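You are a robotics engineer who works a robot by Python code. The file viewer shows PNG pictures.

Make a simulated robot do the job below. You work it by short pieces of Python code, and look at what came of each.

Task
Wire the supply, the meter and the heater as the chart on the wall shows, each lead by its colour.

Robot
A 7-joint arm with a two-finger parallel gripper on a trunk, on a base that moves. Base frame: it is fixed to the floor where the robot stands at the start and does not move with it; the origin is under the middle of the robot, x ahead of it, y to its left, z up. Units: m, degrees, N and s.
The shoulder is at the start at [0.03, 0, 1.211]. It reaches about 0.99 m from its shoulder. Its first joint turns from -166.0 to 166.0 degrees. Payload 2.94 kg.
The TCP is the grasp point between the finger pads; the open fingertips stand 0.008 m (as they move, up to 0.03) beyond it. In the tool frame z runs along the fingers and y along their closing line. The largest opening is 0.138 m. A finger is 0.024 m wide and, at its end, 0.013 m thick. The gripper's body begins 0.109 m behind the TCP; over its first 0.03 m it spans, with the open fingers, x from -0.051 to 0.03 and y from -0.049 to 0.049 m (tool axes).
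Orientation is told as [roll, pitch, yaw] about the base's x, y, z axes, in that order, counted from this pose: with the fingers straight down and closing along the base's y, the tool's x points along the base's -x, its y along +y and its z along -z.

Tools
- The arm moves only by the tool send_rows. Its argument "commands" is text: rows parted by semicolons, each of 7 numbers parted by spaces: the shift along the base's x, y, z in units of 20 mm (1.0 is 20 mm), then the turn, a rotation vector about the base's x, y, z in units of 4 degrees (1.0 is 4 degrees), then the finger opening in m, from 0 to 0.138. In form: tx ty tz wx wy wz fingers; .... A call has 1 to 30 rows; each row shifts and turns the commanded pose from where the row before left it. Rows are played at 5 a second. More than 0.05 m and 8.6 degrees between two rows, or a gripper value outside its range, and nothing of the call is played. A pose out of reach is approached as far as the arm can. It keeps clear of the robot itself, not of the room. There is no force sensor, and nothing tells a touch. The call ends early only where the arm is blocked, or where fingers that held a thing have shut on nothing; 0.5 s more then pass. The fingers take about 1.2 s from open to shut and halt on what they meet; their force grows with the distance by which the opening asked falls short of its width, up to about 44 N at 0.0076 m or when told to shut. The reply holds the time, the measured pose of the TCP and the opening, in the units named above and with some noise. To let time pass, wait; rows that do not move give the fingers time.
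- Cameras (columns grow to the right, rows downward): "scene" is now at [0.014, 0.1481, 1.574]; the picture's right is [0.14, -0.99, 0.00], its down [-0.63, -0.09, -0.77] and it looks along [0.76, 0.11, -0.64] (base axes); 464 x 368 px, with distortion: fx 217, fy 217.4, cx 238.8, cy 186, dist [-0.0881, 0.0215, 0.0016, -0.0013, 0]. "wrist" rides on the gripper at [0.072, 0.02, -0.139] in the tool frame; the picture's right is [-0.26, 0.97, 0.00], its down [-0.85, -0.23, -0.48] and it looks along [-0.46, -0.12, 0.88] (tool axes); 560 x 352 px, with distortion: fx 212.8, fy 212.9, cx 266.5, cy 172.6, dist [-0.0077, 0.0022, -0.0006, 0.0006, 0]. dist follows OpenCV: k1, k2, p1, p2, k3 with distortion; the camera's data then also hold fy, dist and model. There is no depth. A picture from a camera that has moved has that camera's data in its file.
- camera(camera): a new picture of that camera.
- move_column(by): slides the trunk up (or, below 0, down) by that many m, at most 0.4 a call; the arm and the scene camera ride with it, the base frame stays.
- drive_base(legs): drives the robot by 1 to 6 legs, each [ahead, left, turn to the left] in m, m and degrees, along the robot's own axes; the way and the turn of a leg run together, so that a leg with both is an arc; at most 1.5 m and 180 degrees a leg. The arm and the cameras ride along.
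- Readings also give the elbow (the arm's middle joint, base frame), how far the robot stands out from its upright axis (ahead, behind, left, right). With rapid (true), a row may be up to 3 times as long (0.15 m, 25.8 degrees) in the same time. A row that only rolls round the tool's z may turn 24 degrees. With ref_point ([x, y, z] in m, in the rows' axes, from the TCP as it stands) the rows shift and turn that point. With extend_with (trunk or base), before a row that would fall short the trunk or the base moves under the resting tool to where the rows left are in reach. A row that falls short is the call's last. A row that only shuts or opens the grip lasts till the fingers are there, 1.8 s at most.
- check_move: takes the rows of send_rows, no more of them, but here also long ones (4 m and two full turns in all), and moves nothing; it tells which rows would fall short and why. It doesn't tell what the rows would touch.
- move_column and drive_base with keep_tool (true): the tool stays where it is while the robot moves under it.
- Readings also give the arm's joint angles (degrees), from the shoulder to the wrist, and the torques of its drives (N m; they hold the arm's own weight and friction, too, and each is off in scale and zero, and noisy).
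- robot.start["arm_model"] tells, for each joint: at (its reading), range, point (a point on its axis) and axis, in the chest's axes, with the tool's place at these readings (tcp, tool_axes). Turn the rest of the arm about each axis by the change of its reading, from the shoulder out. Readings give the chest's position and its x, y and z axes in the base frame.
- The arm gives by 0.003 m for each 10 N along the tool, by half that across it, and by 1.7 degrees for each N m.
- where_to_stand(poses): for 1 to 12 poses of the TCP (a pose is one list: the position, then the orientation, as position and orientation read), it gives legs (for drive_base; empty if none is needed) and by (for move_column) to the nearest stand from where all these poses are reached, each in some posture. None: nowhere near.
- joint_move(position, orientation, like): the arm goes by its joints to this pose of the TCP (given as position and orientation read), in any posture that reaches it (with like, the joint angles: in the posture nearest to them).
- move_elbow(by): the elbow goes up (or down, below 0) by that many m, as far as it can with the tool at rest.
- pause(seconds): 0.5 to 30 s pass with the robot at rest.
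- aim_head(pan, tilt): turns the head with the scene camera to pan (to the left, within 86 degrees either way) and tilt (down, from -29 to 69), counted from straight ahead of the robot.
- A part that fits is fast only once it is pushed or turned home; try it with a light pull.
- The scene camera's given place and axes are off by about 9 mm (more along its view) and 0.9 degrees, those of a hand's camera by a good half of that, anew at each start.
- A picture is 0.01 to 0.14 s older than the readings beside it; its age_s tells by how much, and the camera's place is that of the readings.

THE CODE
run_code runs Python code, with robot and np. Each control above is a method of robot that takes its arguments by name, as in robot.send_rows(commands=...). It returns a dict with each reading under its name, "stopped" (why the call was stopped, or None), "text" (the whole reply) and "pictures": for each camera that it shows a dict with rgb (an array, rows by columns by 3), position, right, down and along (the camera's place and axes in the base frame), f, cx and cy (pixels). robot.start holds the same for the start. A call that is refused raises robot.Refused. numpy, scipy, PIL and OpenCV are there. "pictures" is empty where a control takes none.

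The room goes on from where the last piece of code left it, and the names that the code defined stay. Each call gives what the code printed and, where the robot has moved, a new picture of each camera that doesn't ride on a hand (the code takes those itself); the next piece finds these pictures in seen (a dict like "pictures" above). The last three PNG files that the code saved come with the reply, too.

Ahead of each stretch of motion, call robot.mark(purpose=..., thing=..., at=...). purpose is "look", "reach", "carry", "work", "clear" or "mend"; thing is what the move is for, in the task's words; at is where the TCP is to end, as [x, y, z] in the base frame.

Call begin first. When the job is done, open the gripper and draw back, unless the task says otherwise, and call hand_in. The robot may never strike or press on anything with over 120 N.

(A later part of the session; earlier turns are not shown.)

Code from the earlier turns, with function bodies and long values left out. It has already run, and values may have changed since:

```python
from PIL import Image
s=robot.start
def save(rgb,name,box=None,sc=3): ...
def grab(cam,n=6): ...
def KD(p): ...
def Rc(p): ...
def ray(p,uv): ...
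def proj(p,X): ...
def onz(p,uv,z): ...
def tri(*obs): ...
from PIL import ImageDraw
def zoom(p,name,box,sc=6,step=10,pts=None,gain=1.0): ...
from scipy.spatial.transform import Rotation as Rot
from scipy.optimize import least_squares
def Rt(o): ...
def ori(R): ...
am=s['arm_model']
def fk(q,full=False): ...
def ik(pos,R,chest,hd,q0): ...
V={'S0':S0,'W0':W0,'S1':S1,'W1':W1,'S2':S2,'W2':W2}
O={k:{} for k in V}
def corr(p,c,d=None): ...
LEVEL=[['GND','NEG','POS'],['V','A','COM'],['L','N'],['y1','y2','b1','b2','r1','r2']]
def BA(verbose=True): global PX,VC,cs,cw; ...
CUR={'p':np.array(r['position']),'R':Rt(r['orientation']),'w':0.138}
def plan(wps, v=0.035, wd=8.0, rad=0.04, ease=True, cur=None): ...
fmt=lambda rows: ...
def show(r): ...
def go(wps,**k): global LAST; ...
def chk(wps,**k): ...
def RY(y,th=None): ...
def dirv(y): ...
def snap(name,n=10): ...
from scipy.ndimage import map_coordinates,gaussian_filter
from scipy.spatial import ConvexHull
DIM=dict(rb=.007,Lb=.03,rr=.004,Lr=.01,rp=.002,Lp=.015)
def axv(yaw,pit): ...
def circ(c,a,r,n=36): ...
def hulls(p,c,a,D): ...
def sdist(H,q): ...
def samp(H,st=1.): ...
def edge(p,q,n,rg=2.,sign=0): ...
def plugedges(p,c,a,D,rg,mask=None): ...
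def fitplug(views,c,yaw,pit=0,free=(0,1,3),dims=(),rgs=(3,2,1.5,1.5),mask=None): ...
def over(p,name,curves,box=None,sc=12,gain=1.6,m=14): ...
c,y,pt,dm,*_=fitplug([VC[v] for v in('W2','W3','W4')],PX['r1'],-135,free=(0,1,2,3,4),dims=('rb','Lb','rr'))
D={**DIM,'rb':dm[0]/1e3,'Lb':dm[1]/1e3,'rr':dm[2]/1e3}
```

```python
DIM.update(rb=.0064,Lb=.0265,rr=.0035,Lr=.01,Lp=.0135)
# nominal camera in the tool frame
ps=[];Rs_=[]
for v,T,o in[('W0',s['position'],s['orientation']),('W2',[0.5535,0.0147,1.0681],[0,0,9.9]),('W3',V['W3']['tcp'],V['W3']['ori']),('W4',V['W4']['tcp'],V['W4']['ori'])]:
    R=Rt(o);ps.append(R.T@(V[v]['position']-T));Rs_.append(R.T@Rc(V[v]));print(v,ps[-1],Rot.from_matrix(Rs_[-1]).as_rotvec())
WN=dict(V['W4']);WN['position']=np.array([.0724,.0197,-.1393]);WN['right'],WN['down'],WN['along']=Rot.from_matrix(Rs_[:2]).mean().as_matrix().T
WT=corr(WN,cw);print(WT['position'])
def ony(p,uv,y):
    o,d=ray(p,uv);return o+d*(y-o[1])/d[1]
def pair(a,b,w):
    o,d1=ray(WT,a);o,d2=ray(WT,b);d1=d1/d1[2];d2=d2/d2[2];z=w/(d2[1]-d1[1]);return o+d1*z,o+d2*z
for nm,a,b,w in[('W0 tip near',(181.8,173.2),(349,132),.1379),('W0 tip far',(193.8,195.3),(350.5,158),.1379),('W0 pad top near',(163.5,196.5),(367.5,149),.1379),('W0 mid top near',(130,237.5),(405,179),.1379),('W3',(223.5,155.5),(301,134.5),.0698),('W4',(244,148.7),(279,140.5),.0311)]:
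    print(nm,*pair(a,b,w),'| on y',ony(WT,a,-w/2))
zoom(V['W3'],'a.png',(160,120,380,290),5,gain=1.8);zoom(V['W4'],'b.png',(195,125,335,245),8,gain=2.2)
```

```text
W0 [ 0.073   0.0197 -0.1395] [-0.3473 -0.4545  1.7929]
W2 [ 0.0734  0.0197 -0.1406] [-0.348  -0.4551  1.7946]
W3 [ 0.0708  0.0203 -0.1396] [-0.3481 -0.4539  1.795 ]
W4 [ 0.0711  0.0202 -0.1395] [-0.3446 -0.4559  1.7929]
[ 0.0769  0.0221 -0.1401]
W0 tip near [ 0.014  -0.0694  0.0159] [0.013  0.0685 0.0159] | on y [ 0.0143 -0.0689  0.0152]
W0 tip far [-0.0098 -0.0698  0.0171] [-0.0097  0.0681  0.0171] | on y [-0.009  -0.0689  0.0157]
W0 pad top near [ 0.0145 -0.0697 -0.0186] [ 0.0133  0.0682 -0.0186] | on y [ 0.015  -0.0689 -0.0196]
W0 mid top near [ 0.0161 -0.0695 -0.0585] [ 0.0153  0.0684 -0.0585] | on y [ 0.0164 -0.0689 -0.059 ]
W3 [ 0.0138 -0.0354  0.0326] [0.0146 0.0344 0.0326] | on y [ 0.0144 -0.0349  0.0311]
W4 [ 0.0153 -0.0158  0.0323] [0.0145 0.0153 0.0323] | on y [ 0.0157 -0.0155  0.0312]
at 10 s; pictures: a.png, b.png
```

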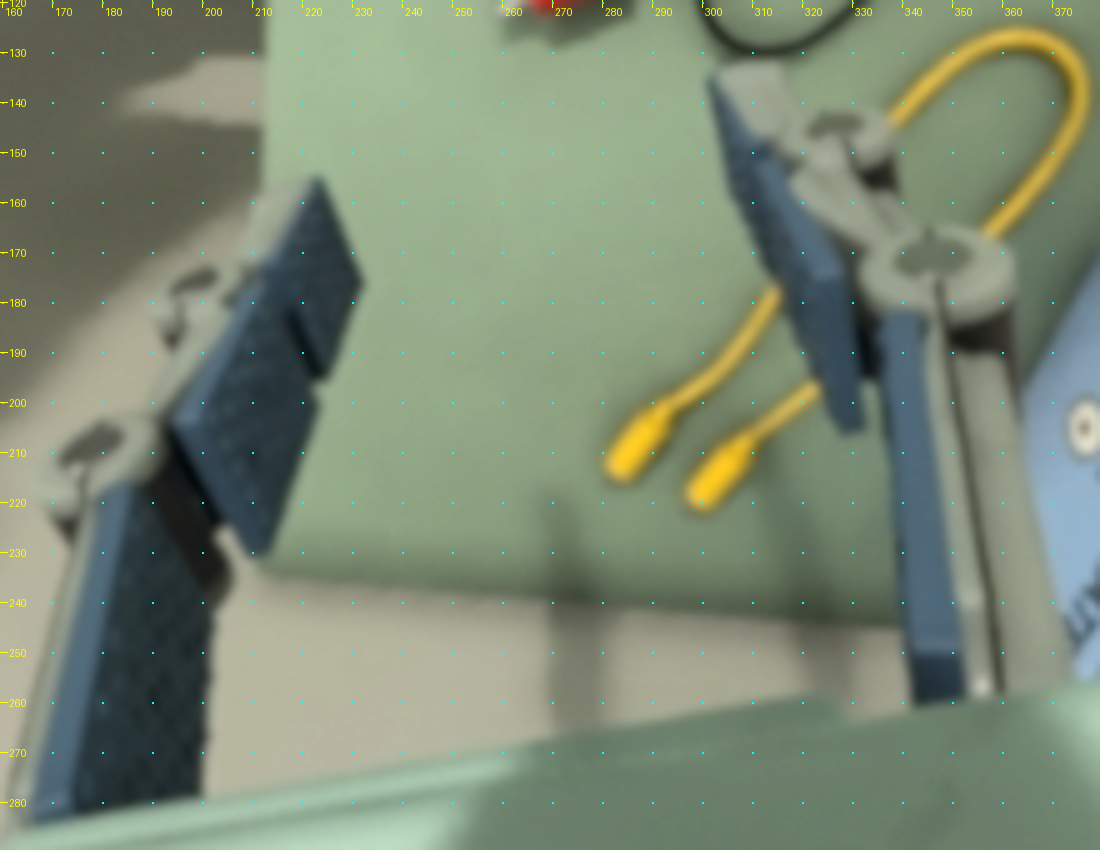

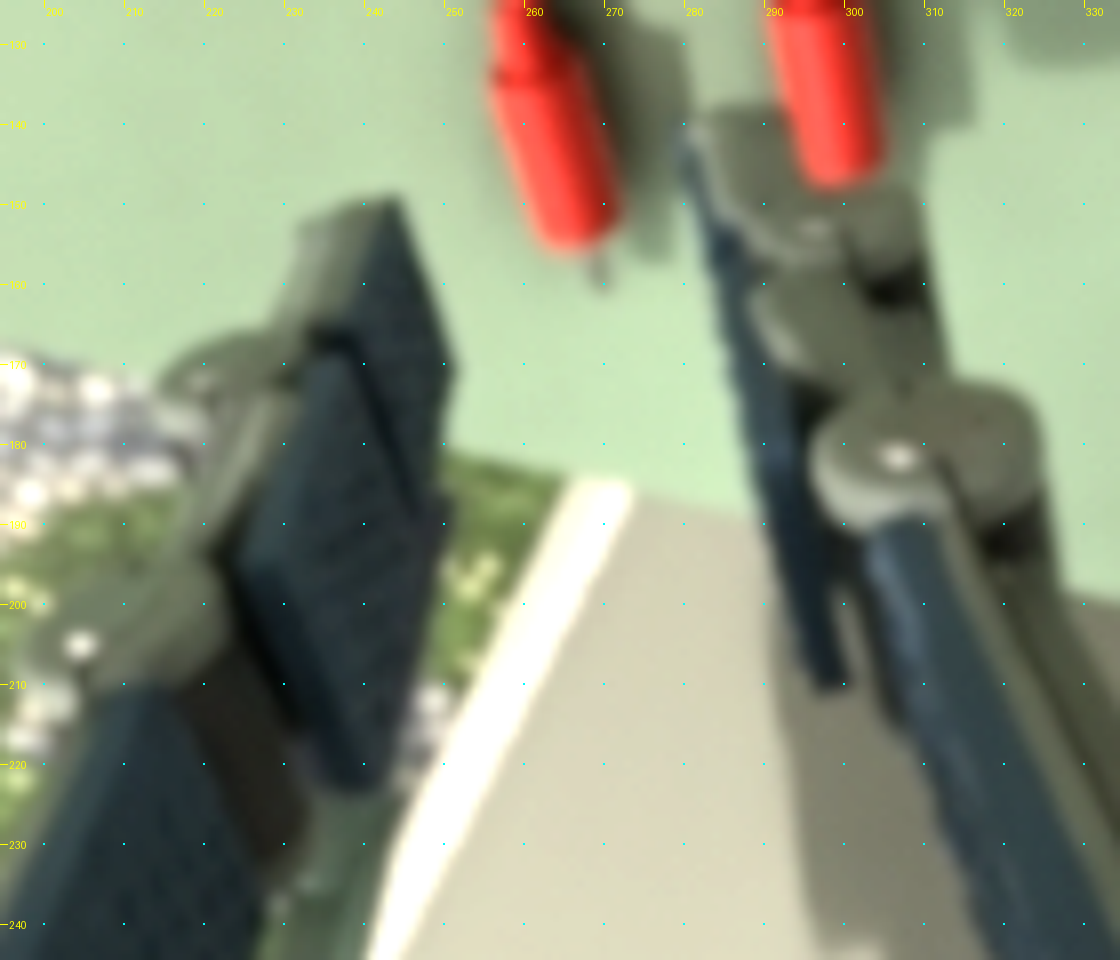

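```python
pp=[robot.camera(camera='wrist')['pictures']['wrist'] for i in range(6)]
print(np.std([p['position'] for p in pp],0),np.std([p['along'] for p in pp],0),pp[0]['position'],V['W4']['position'])
for off in(0.01,0.015,0.02,0.025):
    print(off,pair((110,246.7),(440,174),.1379+off)[0],pair((179,209.5),(346,170.5),.0698+off)[0],pair((204.3,205),(306.8,181.5),.0311+off)[0],'low hub',pair((148,202),(390.5,143),.1379+off)[0])
TP=[((181.8,173.2),(.0117,-.069,.008)),((349,132),(.0117,.069,.008)),((193.8,195.3),(-.0117,-.069,.008)),((350.5,158),(-.0117,.069,.008))]
SIG={}
def BA(verbose=True,only=None):
    global cw,cs,PX,VC,WT
    vs=[v for v in V if O.get(v)];names=sorted({k for v in vs for k in O[v]});names=[k for k in names if sum(k in O[v] for v in vs)>1]
    vs=[v for v in vs if any(k in names for k in O[v])]
    X0=np.array([tri(*[(V[v],O[v][k]) for v in vs if k in O[v]])[0] for k in names]);n=len(vs)
    def unp(x): return x[:6],x[6:12],x[12:12+6*n].reshape(n,6),x[12+6*n:].reshape(-1,3)
    idx={v:[names.index(k) for k in O[v] if k in names] for v in vs};uv={v:np.array([O[v][k] for k in O[v] if k in names]) for v in vs}
    sg={v:np.array([.5 if k[0] in 'rybt' else .25 for k in O[v] if k in names])[:,None] for v in vs}
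    def f(x):
        a,b,d,X=unp(x);r=[a[:3]/np.array([.003,.003,.006]),a[3:]/.006,b[:3]/.008,b[3:]/.01]
        r.append(((proj(corr(WN,a),[t[1] for t in TP])-np.array([t[0] for t in TP]))/.7).ravel())
        for i,v in enumerate(vs):
            q=corr(V[v],a if v[0]=='W' else b,d[i]);r.append(((proj(q,X[idx[v]])-uv[v])/sg[v]).ravel())
            m=3 if v[1:]=='0' else (1.5 if v[0]=='S' else 1)
            r+= [d[i,:3]/(.0005*m),d[i,3:]/(.0015*m)]
        for L in LEVEL:
            z=np.array([X[names.index(k),2] for k in L if k in names]);r.append((z-z.mean())/(.0007 if L[0][0]=='y' else .0002))
        return np.concatenate(r)
    res=least_squares(f,np.r_[np.zeros(12+6*n),X0.ravel()],loss='soft_l1',x_scale=.001,f_scale=2,max_nfev=25)
    cw,cs,d,X=unp(res.x);PX=dict(zip(names,X));sd=np.sqrt(np.diag(np.linalg.inv(res.jac.T@res.jac)))
    VC={v:corr(V[v],cw if v[0]=='W' else cs,d[vs.index(v)] if v in vs else None) for v in V};WT=corr(WN,cw)
    print('cw',cw,'sd',sd[:6],'\ncs',cs,'cam in tool',WT['position'],res.fun[12:20]*.7)
    if verbose:
        for i,v in enumerate(vs):
            e=np.linalg.norm(np.atleast_2d(proj(VC[v],X[idx[v]])-uv[v]),axis=1);print(v,'rms %.2f max %.2f'%(np.sqrt((e**2).mean()),e.max()),names[idx[v][e.argmax()]],d[i])
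    for k,x,s_ in zip(names,X,unp(sd)[3]):
        if verbose or k.isupper():print(k,x,s_)
O['W4'].update(y1=(457.9,134.3),y2=(493.5,109.3));O['W3'].update(r1=(262.5,89.1),r2=(274.4,114.9))
O['W2'].update(r1=(297.7,103.8),r2=(283.6,120))
BA()
for nm,y in[('r1',-135),('r2',-137),('y1',-97),('y2',-96)]:
    print(nm,fitplug([VC[v] for v in('W2','W3','W4')],PX[nm],y,free=(0,1,2,3)))
```

```text
[0. 0. 0.] [0. 0. 0.] [0.6596 0.1443 1.0062] [0.6596 0.1443 1.0062]
0.01 [ 0.0202 -0.0718 -0.0679] [ 0.0261 -0.0361 -0.0583] [ 0.0341 -0.0155 -0.0722] low hub [ 0.0195 -0.0721 -0.0308]
0.015 [ 0.0183 -0.075  -0.0654] [ 0.0229 -0.0398 -0.0532] [ 0.0289 -0.0201 -0.0639] low hub [ 0.0176 -0.0753 -0.0271]
0.02 [ 0.0164 -0.0781 -0.063 ] [ 0.0197 -0.0434 -0.0481] [ 0.0236 -0.0247 -0.0556] low hub [ 0.0157 -0.0785 -0.0234]
0.025 [ 0.0145 -0.0813 -0.0605] [ 0.0165 -0.0471 -0.0429] [ 0.0184 -0.0293 -0.0473] low hub [ 0.0137 -0.0817 -0.0197]
cw [ 0.0022  0.0014 -0.0102  0.0018 -0.0044 -0.0006] sd [0.0006 0.0005 0.0007 0.0021 0.0027 0.003 ] 
cs [ 0.0111 -0.0057 -0.015  -0.0002  0.0006 -0.0066] cam in tool [ 0.0753  0.0227 -0.1489] [ 0.404   0.1471 -0.6095 -0.5292  0.0607  0.2805  0.4357  0.6272]
S0 rms 0.21 max 0.43 b1 [-0.0009 -0.      0.0014 -0.0008 -0.0008 -0.0004]
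W0 rms 0.25 max 0.60 b1 [-0.0003 -0.0002 -0.0003  0.0001 -0.0004 -0.0004]
S1 rms 0.24 max 0.60 y2 [ 0.0001 -0.0001 -0.      0.0009 -0.0007 -0.0002]
W1 rms 0.36 max 0.66 b1 [ 0.     -0.0001 -0.0002 -0.0002  0.0007 -0.0017]
S2 rms 0.23 max 0.75 r2 [ 0.0001  0.     -0.0002 -0.0006  0.0012  0.0005]
W2 rms 0.24 max 0.40 y2 [ 0.0001  0.0001  0.0001 -0.0008 -0.0011  0.0003]
W3 rms 0.24 max 0.41 y2 [-0.0003  0.0002 -0.0002  0.0007  0.0013  0.0008]
W4 rms 0.22 max 0.36 y2 [ 0.0002 -0.0001  0.0003 -0.0012 -0.0006  0.0002]
A [0.7712 0.1702 0.8364] [0.0013 0.001  0.0017]
COM [0.782  0.1107 0.8363] [0.0012 0.001  0.0017]
GND [0.7148 0.4772 0.8367] [0.0018 0.0017 0.0019]
L [ 0.8088 -0.0377  0.8373] [0.0013 0.0011 0.0017]
N [ 0.8232 -0.1163  0.8373] [0.0015 0.0013 0.0018]
NEG [0.7254 0.4175 0.8367] [0.0017 0.0015 0.0019]
POS [0.7369 0.3586 0.8367] [0.0017 0.0014 0.0019]
V [0.7606 0.2295 0.8364] [0.0013 0.0011 0.0017]
b1 [0.6242 0.4786 0.8064] [0.0018 0.0017 0.0015]
b2 [0.6654 0.4787 0.8063] [0.0018 0.0017 0.0015]
chartA [0.87   0.1876 1.1038] [0.0024 0.0016 0.0016]
chartBL [0.8275 0.4367 0.9671] [0.0024 0.0019 0.002 ]
chartPOS [0.8466 0.2973 1.1059] [0.0024 0.0017 0.0016]
r1 [0.556  0.0738 0.8063] [0.0007 0.0006 0.0014]
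r2 [0.5837 0.0453 0.8062] [0.0006 0.0007 0.0014]
tabFL [0.4151 0.4951 0.7903] [0.0021 0.0035 0.0036]
y1 [ 0.6739 -0.1233  0.8062] [0.0009 0.0011 0.0014]
y2 [ 0.7114 -0.1279  0.8061] [0.001  0.0012 0.0015]
r1 (array([0.5556, 0.0729, 0.8052]), np.float64(-135.57801806509218), np.float64(0.0), array([], dtype=float64), np.float64(0.21), 125)
r2 (array([0.5827, 0.0439, 0.8045]), np.float64(-135.13731162076547), np.float64(0.0), array([], dtype=float64), np.float64(0.29), 113)
y1 (array([ 0.6732, -0.1187,  0.8096]), np.float64(-97.63126018923099), np.float64(0.0), array([], dtype=float64), np.float64(0.22), 104)
y2 (array([ 0.7105, -0.1251,  0.8087]), np.float64(-98.34973333589818), np.float64(0.0), array([], dtype=float64), np.float64(0.22), 111)
at 10 s; pictures: none, as the robot has not moved
```

```python
TH=7;ZG=.0187;BK=.003;ZP=.806
def gpose(c,yaw,dz=0):
    R=RY(yaw);G=np.array([c[0],c[1],ZP+dz])-BK*dirv(yaw);return G-R@np.array([0,0,ZG]),R
c=np.array([.5558,.0733,.806]);P,R=gpose(c,-135.3,.004);print(P)
robot.mark(purpose='reach',thing='red lead, first plug',at=list(P))
go([(P+[0,0,.025],R,.024),(P,R,.024)],v=.02,rad=.015);snap('W5')
f5=fitplug([VC['W5']],c,-135.3);print(f5)
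print(fitplug([VC['W5'],VC['W4']],c,-135.3,free=(0,1,2,3)),fitplug([VC['W5'],VC['W4'],VC['W3']],c,-135.3,free=(0,1,2,3)))
over(VC['W5'],'a.png',hulls(VC['W5'],c,axv(-135.3,0),DIM)[:3],m=25,gain=2);save(V['W5']['rgb'],'b.png',None,2)
```

```text
[0.5596 0.077  0.8286]
t 12.0 pos [0.5599, 0.0779, 0.8305] ori [-0.3, -7.1, -135.1] w 0.0234 stopped None 
  q [-36.6, 42.6, -57.5, 116.9, 40.1, 50.1, 101.1] tau [0.5, -16.24, -6.43, -5.8, 0.03, -0.62, -0.01] elbow [0.3547, 0.2596, 1.3119] 
  cmd [0.5596 0.077  0.8286] [   0.    -7.  -135.3] err mm [0.3 0.9 1.9]
(array([0.555 , 0.0734, 0.806 ]), np.float64(-135.26077664120427), np.float64(0.0), array([], dtype=float64), np.float64(0.47), 76)
(array([0.5597, 0.0762, 0.8137]), np.float64(-134.69327754993142), np.float64(0.0), array([], dtype=float64), np.float64(0.42), 132) (array([0.5559, 0.0737, 0.807 ]), np.float64(-135.0622981465579), np.float64(0.0), array([], dtype=float64), np.float64(0.4), 185)
at 12 s; pictures: scene, a.png, b.png
```

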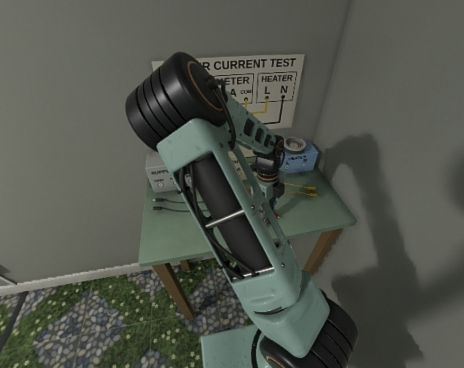

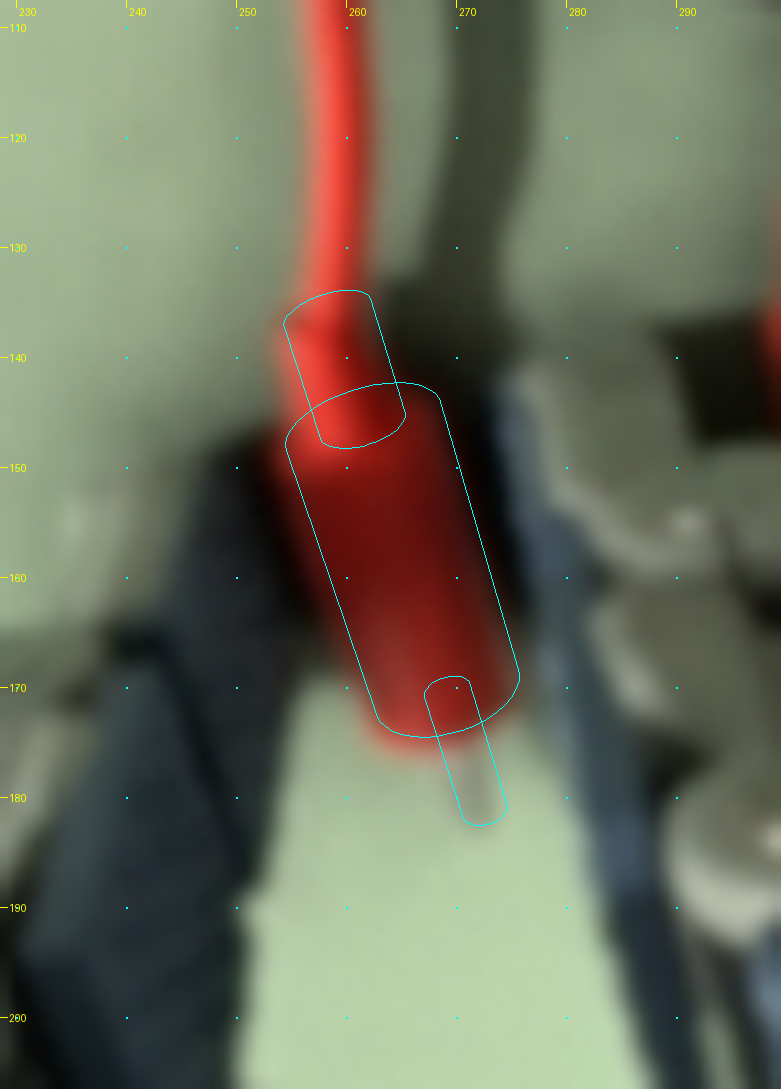

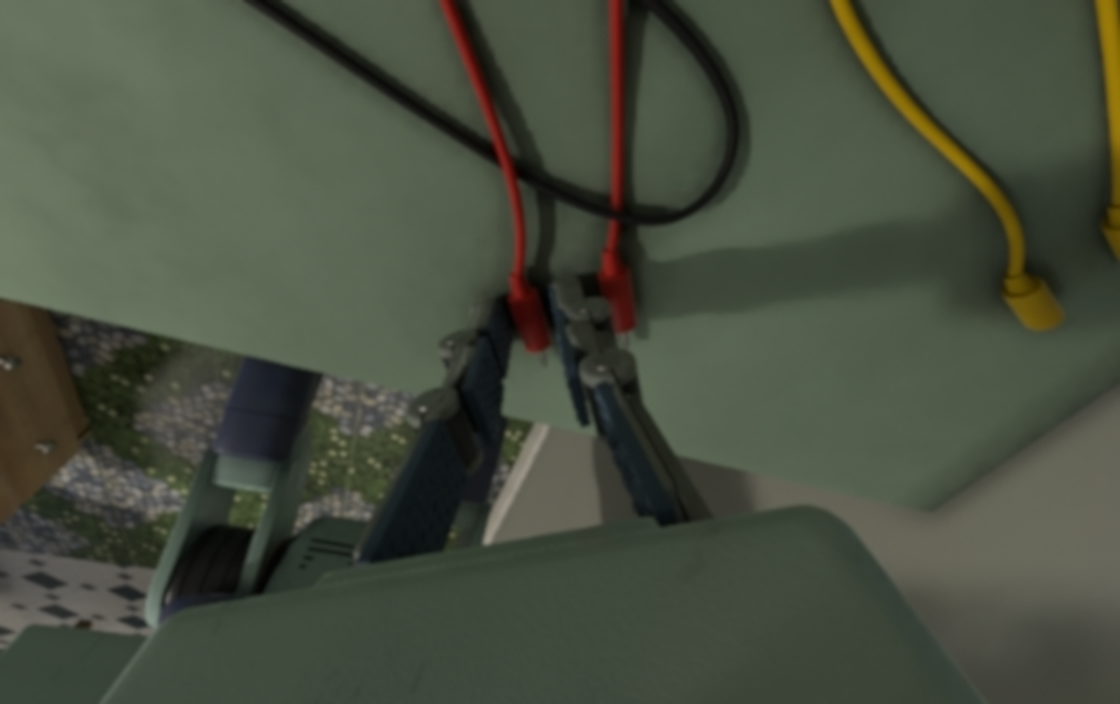

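```python
def tcp_from_cam(p):
    R=Rc(p)@Rc(WN).T;return p['position']-R@WN['position'],R
for v in('W2','W3','W4','W5'):
    T,R_=tcp_from_cam(V[v]);print(v,T,ori(R_),V[v].get('tcp'),V[v].get('ori'),V[v].get('cmd',{}).get('p'))
print(LAST['text'])
a,b=fk(np.array(LAST['joint angles']));C=np.array(LAST['chest axes']).T;print(C@a+LAST['chest position'],ori(C@b))
for nm,y in[('r2',-137),('y1',-97)]:
    print(nm,fitplug([VC[v] for v in('W4','W5')],PX[nm],y,free=(0,1,2,3)),fitplug([VC['W5']],PX[nm],y),fitplug([VC['W4']],PX[nm],y))
print(tri((VC['W4'],(425,219.5)),(VC['W5'],(466,256))))
zoom(V['W5'],'a.png',(215,110,335,200),9,gain=2.2,pts=proj(VC['W5'],list(PX.values())));zoom(V['W5'],'b.png',(440,110,560,270),7,gain=1.8,pts=proj(VC['W5'],list(PX.values())))
```

```text
W2 [0.5526 0.0145 1.0694] [ 0.0132 -0.0238  9.8497] None None None
W3 [0.5644 0.0511 0.9721] [  0.0684  -6.1893 -55.0556] [0.563  0.052  0.9717] [  0.   -6.2 -55. ] [0.565 0.05  0.97 ]
W4 [0.5747 0.0877 0.8853] [  -0.1488  -12.1166 -134.9837] [0.5754 0.0886 0.8849] [   0.   -12.2 -135. ] [0.576 0.089 0.885]
W5 [0.5594 0.0767 0.8322] [  -0.1256   -6.9816 -135.044 ] [0.5599 0.0779 0.8305] [  -0.3   -7.1 -135.1] [0.5596 0.077  0.8286]
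clock: 12.0
position: [0.5599, 0.0779, 0.8305]
orientation: [-0.3, -7.1, -135.1]
width: 0.0234
joint angles: [-36.6, 42.6, -57.5, 116.9, 40.1, 50.1, 101.1]
joint torques: [0.5, -16.24, -6.43, -5.8, 0.03, -0.62, -0.01]
elbow: [0.3547, 0.2596, 1.3119]
joints allow a turn about the tool's z of: [90.0, -360.0]
trunk travel left (down, up): [-0.281, 0.173]
robot x, y, heading: [0.1274, 0.0899, 9.7]
stands out: [0.534, 0.283, 0.283, 0.283]
chest position: [0.1275, 0.088, 1.0612]
chest axes: [[0.9853, 0.171, 0.0003], [-0.171, 0.9853, -0.0001], [-0.0003, 0.0001, 1.0]]
head pan, tilt: [-12.0, 45.1]
[0.5607 0.0776 0.8306] [  -0.1908   -7.0446 -135.1595]
r2 (array([0.5827, 0.0441, 0.8046]), np.float64(-134.100068937329), np.float64(0.0), array([], dtype=float64), np.float64(0.44), 121) (array([0.5834, 0.0447, 0.8062]), np.float64(-132.1555032694611), np.float64(0.0), array([], dtype=float64), np.float64(0.44), 65) (array([0.5832, 0.0447, 0.8062]), np.float64(-136.410302023112), np.float64(0.0), array([], dtype=float64), np.float64(0.28), 57)
y1 (array([ 0.6732, -0.1183,  0.81  ]), np.float64(-97.85853000314144), np.float64(0.0), array([], dtype=float64), np.float64(0.19), 107) (array([ 0.6739, -0.1248,  0.8062]), np.float64(-98.53390612892434), np.float64(0.0), array([], dtype=float64), np.float64(0.3), 62) (array([ 0.6733, -0.123 ,  0.8062]), np.float64(-98.37896307475634), np.float64(0.0), array([], dtype=float64), np.float64(0.19), 44)
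(array([ 0.5579, -0.2223,  0.8162]), [0.0002, 0.0002])
at 12 s; pictures: a.png, b.png
```

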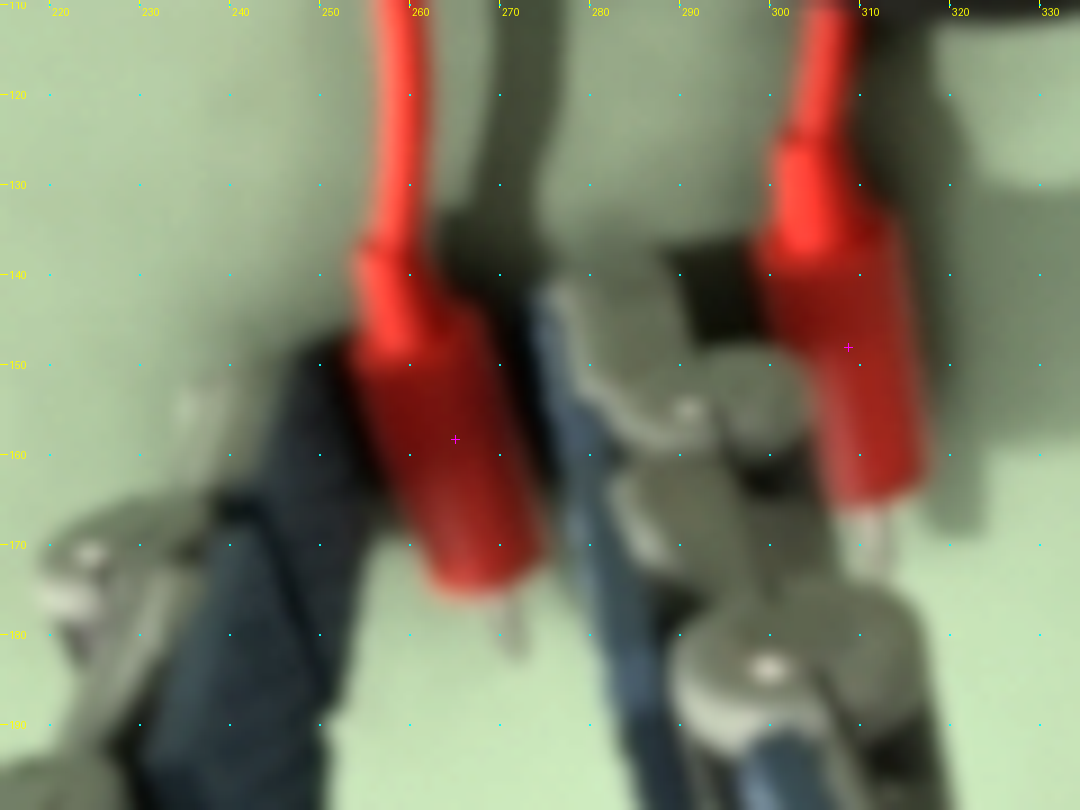

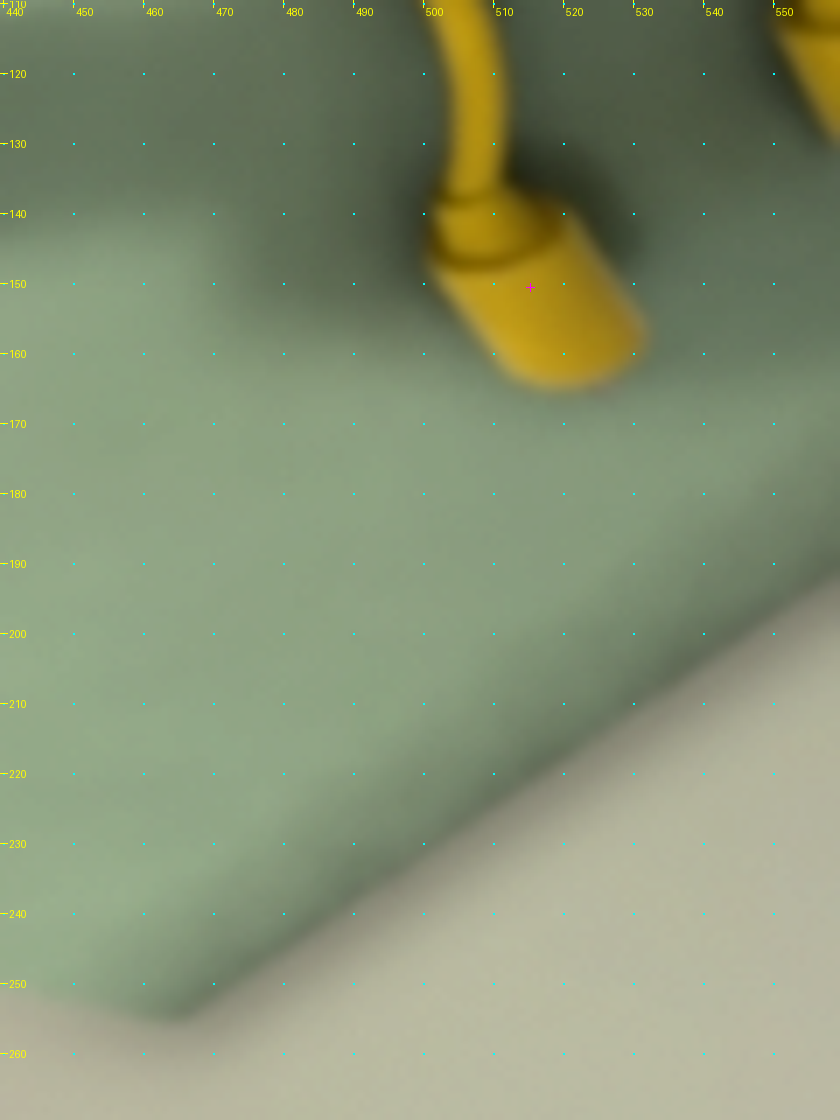

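```python
FREE=[([-27.5,6.6,-52.2,103.8,5.5,72.1,-26.2],[-0.23,-10.19,-0.57,-11.5,0.06,0.01,0.01]),([-27.5,6.6,-52.2,103.8,5.5,72.1,-26.2],[-0.22,-9.94,-0.83,-11.65,0.05,0.04,0.04]),
([-26.9,6.5,-51.5,103.7,5.4,72.2,-26.1],[0.02,-9.66,-0.59,-11.41,0.15,-0.09,-0.02]),([-38.9,13.7,-57.6,116.7,8.9,52.0,42.1],[-0.68,-10.87,-2.47,-10.27,-0.04,-0.37,0.04]),
([-41.7,43.1,-63.6,108.5,32.3,62.2,109.4],[-0.05,-17.31,-7.69,-7.25,-0.1,0.15,-0.01])]
def kin(q):
    Rm=np.eye(3);t=np.zeros(3);P=[];A=[]
    for i in range(7):
        a=np.array(am['axis'][i]);a=a/np.linalg.norm(a);pt=np.array(am['point'][i]);P.append(Rm@pt+t);A.append(Rm@a)
        r=Rot.from_rotvec(a*np.radians(q[i]-am['at'][i])).as_matrix();t=t+Rm@(pt-r@pt);Rm=Rm@r
    return np.array(P),np.array(A),Rm@np.array(am['tcp'])+t
def Yg(q):
    P,A,T=kin(q);cols=[]
    for X,n in[(P[3],3),(P[5],5),(T,7)]:
        c=np.cross(A,X-P)[:,2].copy();c[n:]=0;cols.append(c)
    return np.array(cols).T
def fitg():
    global gm
    gm=np.linalg.lstsq(np.concatenate([Yg(q) for q,t in FREE]),np.concatenate([t for q,t in FREE]),rcond=None)[0]
fitg();print(gm)
def force(q,t):
    P,A,T=kin(q);J=np.cross(A,T-P);e=np.array(t)-Yg(q)@gm;w=1/np.array([.3,.3,.25,.25,.08,.08,.08])
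    return -np.linalg.lstsq(J*w[:,None],e*w,rcond=None)[0].round(1),e.round(2)
for q,t in FREE+[(LAST['joint angles'],LAST['joint torques'])]:print(*force(q,t))
```

```text
[26.3303 31.0123  1.6859]
[-0.3 -0.5 -0.2] [-0.23  0.22  0.65 -0.31  0.06  0.01  0.01]
[-0.2 -0.4 -0.3] [-0.22  0.47  0.39 -0.46  0.05  0.04  0.04]
[-0.7 -0.4  1. ] [ 0.02  0.85  0.6  -0.21  0.15 -0.09 -0.02]
[-1.2  0.1  0.2] [-0.68 -0.2   0.09 -0.34 -0.01 -0.33  0.04]
[ 0.3 -0.4 -0.2] [-0.05 -0.35  0.4   0.1  -0.02  0.12 -0.01]
[-1.4  1.3  4.6] [ 0.5   0.29  0.83  0.53  0.07 -0.63 -0.01]
at 12 s; pictures: none, as the robot has not moved
```

```python
_show=show
def show(r):
    _show(r);a,b=fk(np.array(r['joint angles']));C=np.array(r['chest axes']).T;F,e=force(r['joint angles'],r['joint torques'])
    print('  fk',C@a+r['chest position'],'F',(C@F).round(1),e)
P,R=gpose(c,-135.3,.001)
go([(P,R,.019)]);snap('W6')
zoom(V['W6'],'a.png',(215,110,335,200),9,gain=2.2,pts=proj(VC['W6'],list(PX.values())))
print(tcp_from_cam(V['W6'])[0])
```

```text
t 12.7 pos [0.5597, 0.0777, 0.8301] ori [0.0, -6.7, -135.2] w 0.0186 stopped None 
  q [-36.6, 42.4, -57.4, 117.2, 40.3, 49.7, 100.9] tau [-0.04, -14.52, -4.01, -3.48, 0.1, -0.03, -0.05] elbow [0.3512, 0.2596, 1.3149] 
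  cmd [0.5596 0.077  0.8256] [   0.    -7.  -135.3] err mm [0.1 0.7 4.5]
  fk [0.5603 0.0778 0.8303] F [ 0.6 -0.2 11.5] [-0.04  1.95  3.21  2.84  0.14 -0.04 -0.05]
[0.5595 0.0768 0.8301]
at 13 s; pictures: scene, a.png
```

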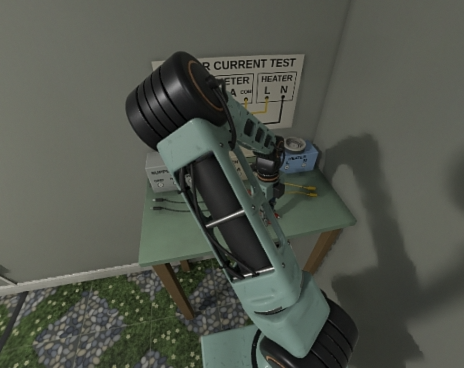

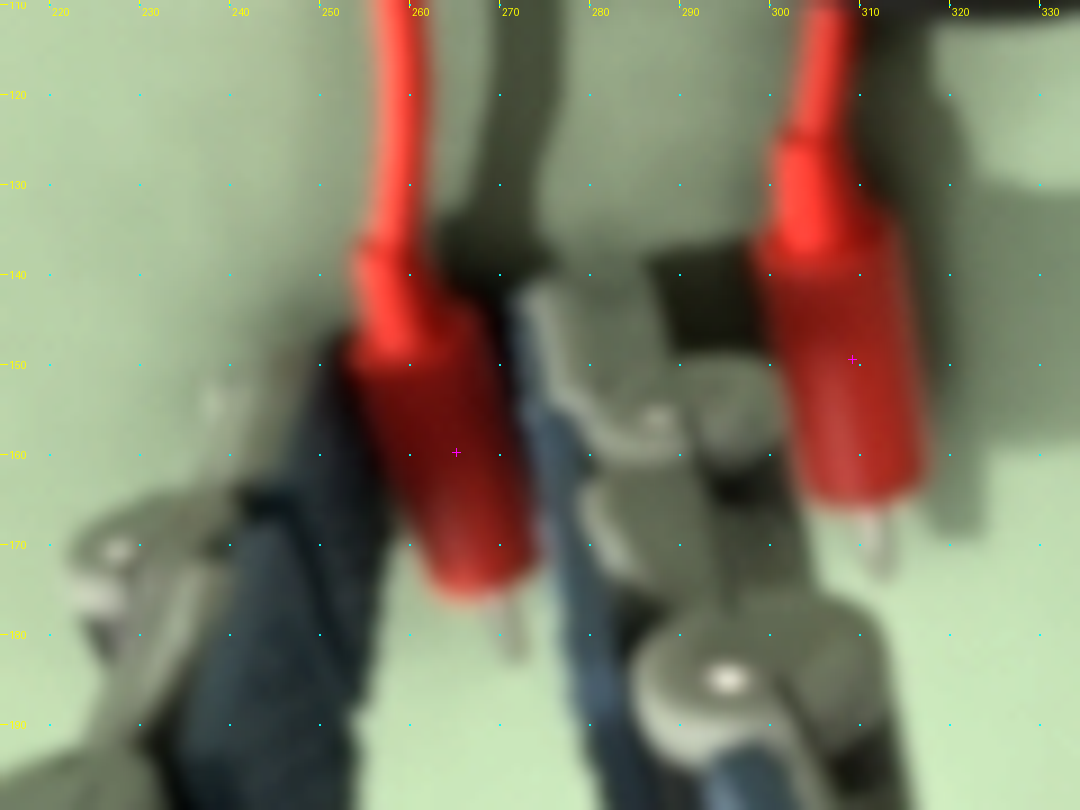

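```python
ZG=.0245
def snap(name,n=10):
    p=grab('wrist' if name[0]=='W' else 'scene',n);O.setdefault(name,{})
    p['tcp']=np.array(LAST['position']);p['ori']=np.array(LAST['orientation']);p['w']=LAST['width'];p['cmd']=dict(CUR);p['q']=LAST['joint angles']
    V[name]=p
    if name[0]=='W':fuse(p)
    VC[name]=corr(p,cw if name[0]=='W' else cs);return VC[name]
def fuse(p):
    if 'raw' in p:return
    T,R_=tcp_from_cam(p);p['raw']=(T,R_)
    T=.3*T+.7*p['tcp'];R_=Rot.from_matrix([R_,Rt(p['ori'])]).mean().as_matrix();p['T']=T;p['R']=R_
    p['position']=T+R_@WN['position'];p['right'],p['down'],p['along']=(R_@Rc(WN)).T
for v in('W3','W4','W5','W6'):fuse(V[v])
def grip(w):
    global LAST
    LAST=robot.send_rows(commands='0 0 0 0 0 0 %.4f'%w);CUR['w']=w;show(LAST)
def tv(v):
    q=dict(WT);q['rgb']=V[v]['rgb'];return q
P,R=gpose(c,-135.3)
LAST=robot.send_rows(commands=fmt([np.r_[(P-CUR['p'])/.02,0,0,0,.019],[0,0,0,0,0,0,0]]));CUR.update(p=P,w=0);show(LAST);snap('W7')
zoom(V['W7'],'a.png',(215,110,335,200),9,gain=2.2)
ct=R.T@(c-V['W7']['T']);print(ct)
```

```text
t 13.6 pos [0.5596, 0.0784, 0.831] ori [0.0, -6.7, -135.2] w 0.0127 stopped None 
  q [-37.0, 42.0, -57.8, 117.3, 40.0, 49.8, 101.2] tau [-0.1, -16.17, -6.8, -6.98, -0.04, 0.14, 0.03] elbow [0.3531, 0.2573, 1.3171] 
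  cmd [0.5601 0.0775 0.8303] [   0.    -7.  -135.3] err mm [-0.5  0.9  0.7]
  fk [0.5606 0.0781 0.833 ] F [-0.  -0.5 -0.3] [-0.1   0.18  0.39 -0.59  0.    0.13  0.03]
[-0.0028  0.0009  0.0259]
at 14 s; pictures: scene, a.png
```

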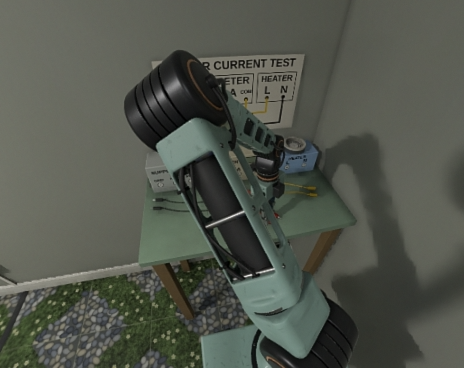

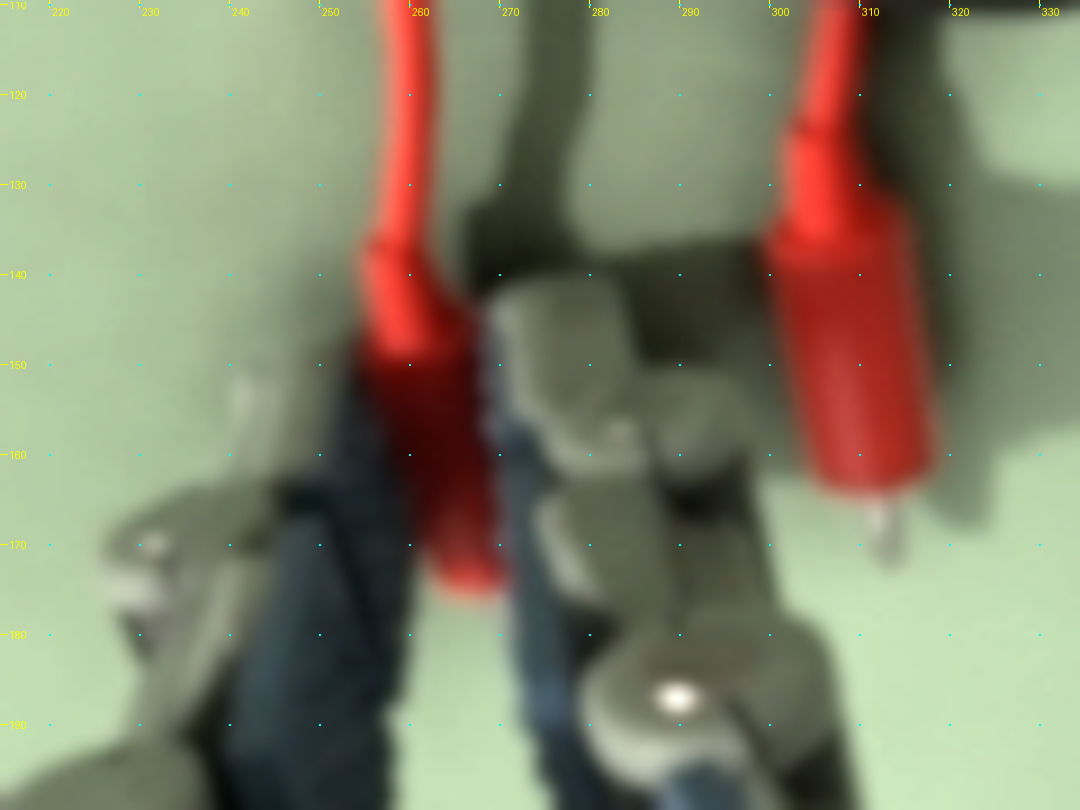

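```python
YI=10.5;TIP=BK+.0133+.0135
def ipose(S,gap,dz=0,dl=0,yaw=None):
    yaw=YI if yaw is None else yaw
    R=RY(yaw);G=np.array(S)-(TIP+gap)*dirv(yaw)+[0,0,dz]+dl*dirv(yaw+90);return G-R@np.array([0,0,ZG]),R
P,R=ipose(PX['A'],.022);print(P)
robot.mark(purpose='carry',thing='red lead, first plug, to meter A',at=list(ipose(PX['A'],0)[0]))
p0=CUR['p']
go([(p0+[0.003,0.003,.04],RY(-128),0),((p0+P)/2+[0.0,-0.01,.04],RY(-50),0),(P-.02*dirv(YI)+[0,0,.012],RY(3),0),(P,R,0)],v=.025,rad=.03)
snap('W8');save(V['W8']['rgb'],'a.png',None,2)
zoom(V['W8'],'b.png',(170,120,390,260),5,gain=1.8,pts=proj(VC['W8'],[PX[k] for k in('V','A','COM')]))
zoom(V['W8'],'c.png',(215,110,335,220),9,gain=2.2,pts=proj(VC['W8'],[PX[k] for k in('V','A','COM')]))
```

```text
[0.7173 0.1602 0.8607]
t 18.2 pos [0.7172, 0.1602, 0.8615] ori [-0.1, -7.0, 10.6] w 0.0127 stopped None 
  q [-11.1, 38.0, -20.0, 93.3, 18.3, 44.8, -17.4] tau [-0.73, -23.6, -2.43, -9.96, 0.17, -0.44, 0.04] elbow [0.3928, 0.1705, 1.3223] 
  cmd [0.7173 0.1602 0.8607] [ 0.  -7.  10.5] err mm [-0.1  0.   0.8]
  fk [0.7184 0.1604 0.8623] F [-1.6 -1.   0.4] [-0.73 -0.18  0.42 -0.59  0.16 -0.39  0.04]
at 18 s; pictures: scene, a.png, b.png, c.png
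```

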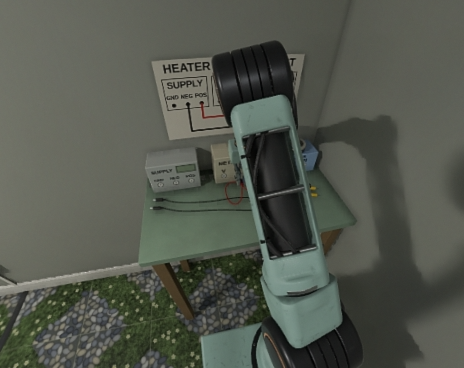

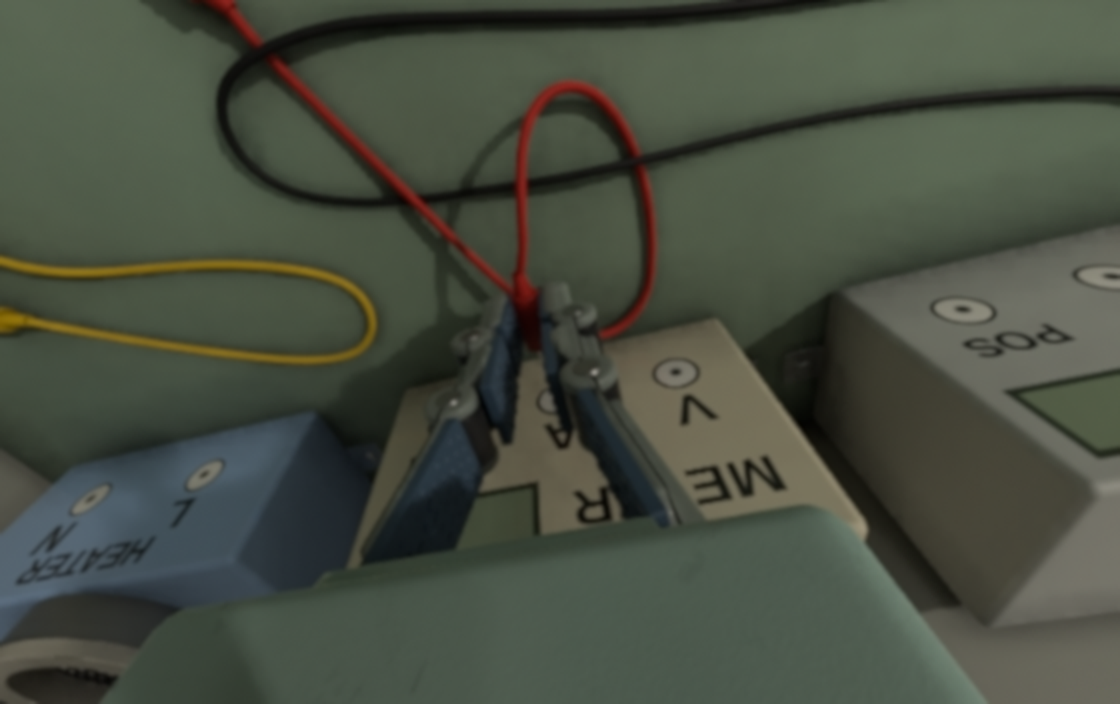

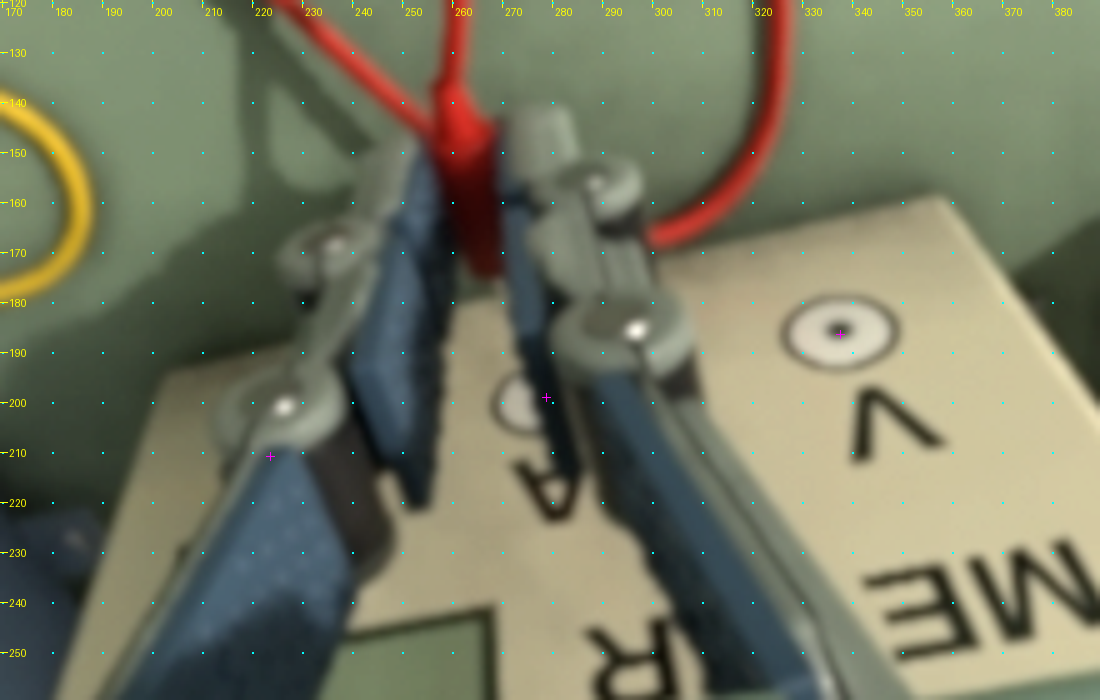

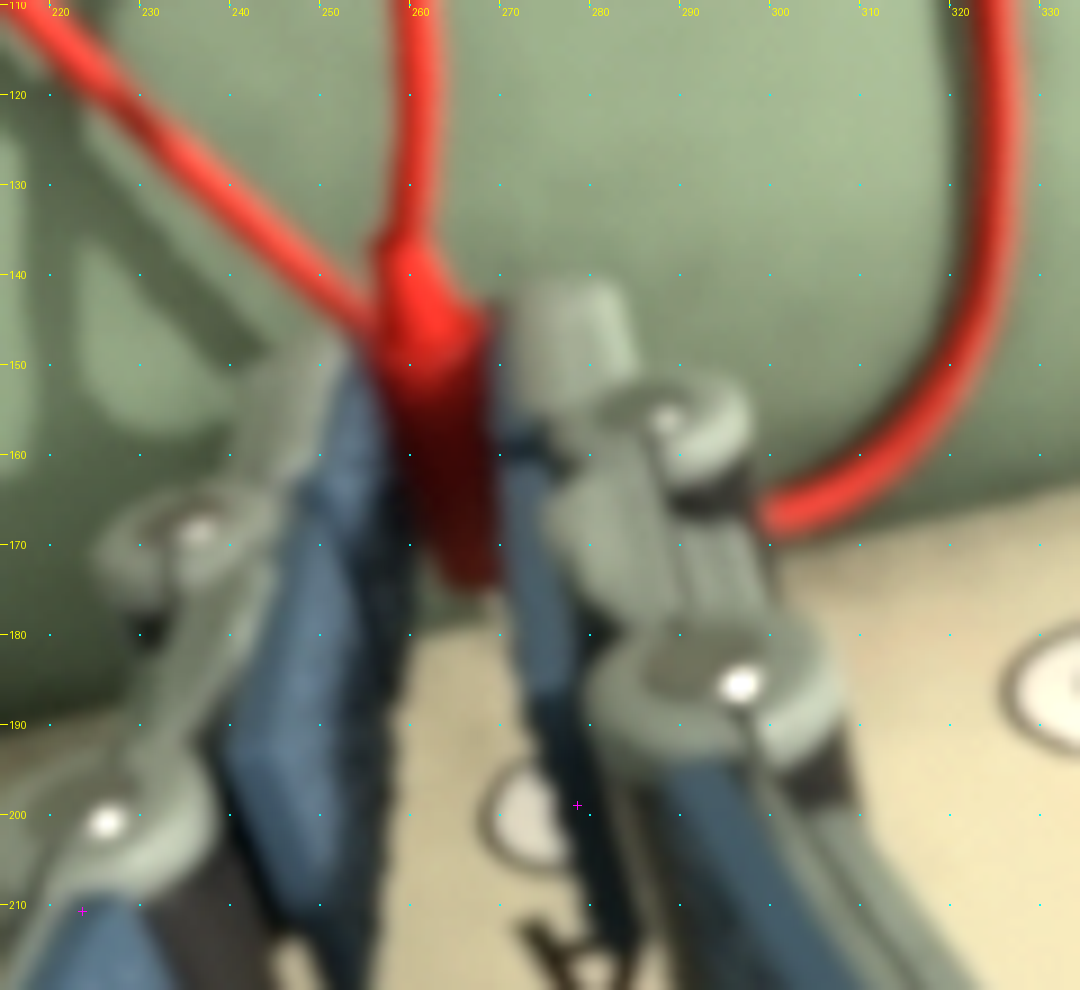

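```python
RR=.0104
def fitring(p,S,mask=None,freeR=False):
    a=dirv(YI);l=dirv(YI+90);x=np.array([0,0,RR*1000.]);g=p['rgb'].astype(float).mean(2)
    C=lambda x:S+l*x[0]/1e3+np.array([0,0,x[1]/1e3])
    for rg in(2.2,1.5,1.2):
        q=proj(p,circ(C(x),a,x[2]/1e3,72));H=q[ConvexHull(q).vertices];q,n=samp(H,.7)
        k=(q[:,0]>3)&(q[:,0]<g.shape[1]-4)&(q[:,1]>3)
        if mask is not None:k&=mask(q)
        q,n=q[k],n[k];ts=np.arange(-rg-1.5,rg+1.51,.05);Pp=q[:,None]+ts[None,:,None]*n[:,None]
        pr=map_coordinates(g,[Pp[...,1],Pp[...,0]],order=3,mode='nearest');rid=pr[:,:-60]+pr[:,60:]-2*pr[:,30:-30]
        i=rid.argmax(1);ok=(i>0)&(i<rid.shape[1]-1);E=(q+ts[30:-30][i][:,None]*n)[ok]
        def f(y):
            z=np.r_[y,x[2]] if not freeR else y;q=proj(p,circ(C(z),a,z[2]/1e3,72));return sdist(q[ConvexHull(q).vertices],E)
        res=least_squares(f,x if freeR else x[:2],loss='cauchy',f_scale=.3);x[:len(res.x)]=res.x
    return proj(p,C(x)),x.round(2),np.median(np.abs(res.fun)).round(2),len(E)
def hole(p,uv):
    g=p['rgb'].astype(float).mean(2);g=gaussian_filter(g,.7);t=np.arange(-2,2.01,.05);X,Y=np.meshgrid(uv[0]+t,uv[1]+t)
    v=map_coordinates(g,[Y,X],order=3,mode='nearest');i=v.argmin();return np.array([X.flat[i],Y.flat[i]])
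for v,ks in[('W2',['GND','NEG','V','A','COM','L','N']),('W3',['V','A','COM','L']),('W8',['NEG','POS','V','L','N'])]:
    for k in ks:
        f=fitring(VC[v],PX[k],freeR=True);print(v,k,*f,'hole',hole(V[v],f[0])-f[0],O[v].get(k))
mA=lambda q:q[:,0]<270+(q[:,1]-180)*.29-1.5
print(fitring(VC['W8'],PX['A'],mA))
zoom(V['W8'],'a.png',(450,125,560,185),9,gain=1.8);zoom(V['W8'],'b.png',(20,215,130,275),9,gain=1.8);zoom(V['W8'],'c.png',(315,165,365,205),18,gain=1.5)
```

```text
W2 GND [501.6742 168.4509] [-1.02 -0.26 11.57] 0.24 53 hole [ 0.25 -2.  ] (502.4, 168.4)
W2 NEG [469.5926 175.5338] [-0.55  0.35 11.05] 0.31 49 hole [ 0.2  -0.35] (469.7, 175.4)
W2 V [374.0396 196.5135] [-0.    0.2  10.61] 0.14 39 hole [ 0. -2.] (374.1, 196.4)
W2 A [345.8734 202.5401] [-0.16  0.12 10.55] 0.15 38 hole [ 0. -2.] (345.9, 202.4)
W2 COM [318.7359 208.4935] [ 0.03  0.43 10.54] 0.15 36 hole [ 0.1 -2. ] (318.6, 208.3)
W2 L [254.6078 222.2143] [ 0.26 -0.52 11.64] 0.2 33 hole [-2. -2.] (254.4, 222.4)
W2 N [222.629  229.0015] [ 0.02 -0.95 11.74] 0.19 36 hole [-2. -2.] (222.7, 229)
W3 V [489.4615  19.7099] [-0.12 -0.16 10.43] 0.05 101 hole [-0.3 -0.1] (489.7, 19.6)
W3 A [453.184   79.2218] [-0.34  0.12 10.42] 0.1 78 hole [-0.15 -0.15] (453.3, 79)
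W3 COM [425.2522 125.2222] [-0.17  0.32 10.41] 0.05 63 hole [-0.25 -0.1 ] (425.2, 125)
W3 L [376.6869 205.0473] [ 0.24  0.07 11.07] 0.16 47 hole [-0.4  0. ] (376.5, 205.1)
W8 NEG [556.5898 138.2882] [ 0.89 -0.01 11.03] 0.0 60 hole [-0.65 -0.5 ] None
W8 POS [480.745  154.5553] [ 0.6  -1.06 10.6 ] 0.11 105 hole [ 0.1 -0.4] None
W8 V [337.3629 185.8728] [ 0.05 -0.79 10.52] 0.05 83 hole [ 0.05 -0.35] None
W8 L [101.9888 236.9146] [ 0.37 -0.57 10.96] 0.22 78 hole [-0.35 -0.15] None
W8 N [ 45.5033 248.8274] [ 0.29 -1.01 11.25] 0.29 83 hole [-0.65  0.05] None
(array([278.24  , 198.7501]), array([-0.46, -0.49, 10.4 ]), np.float64(0.04), 26)
at 18 s; pictures: a.png, b.png, c.png
```

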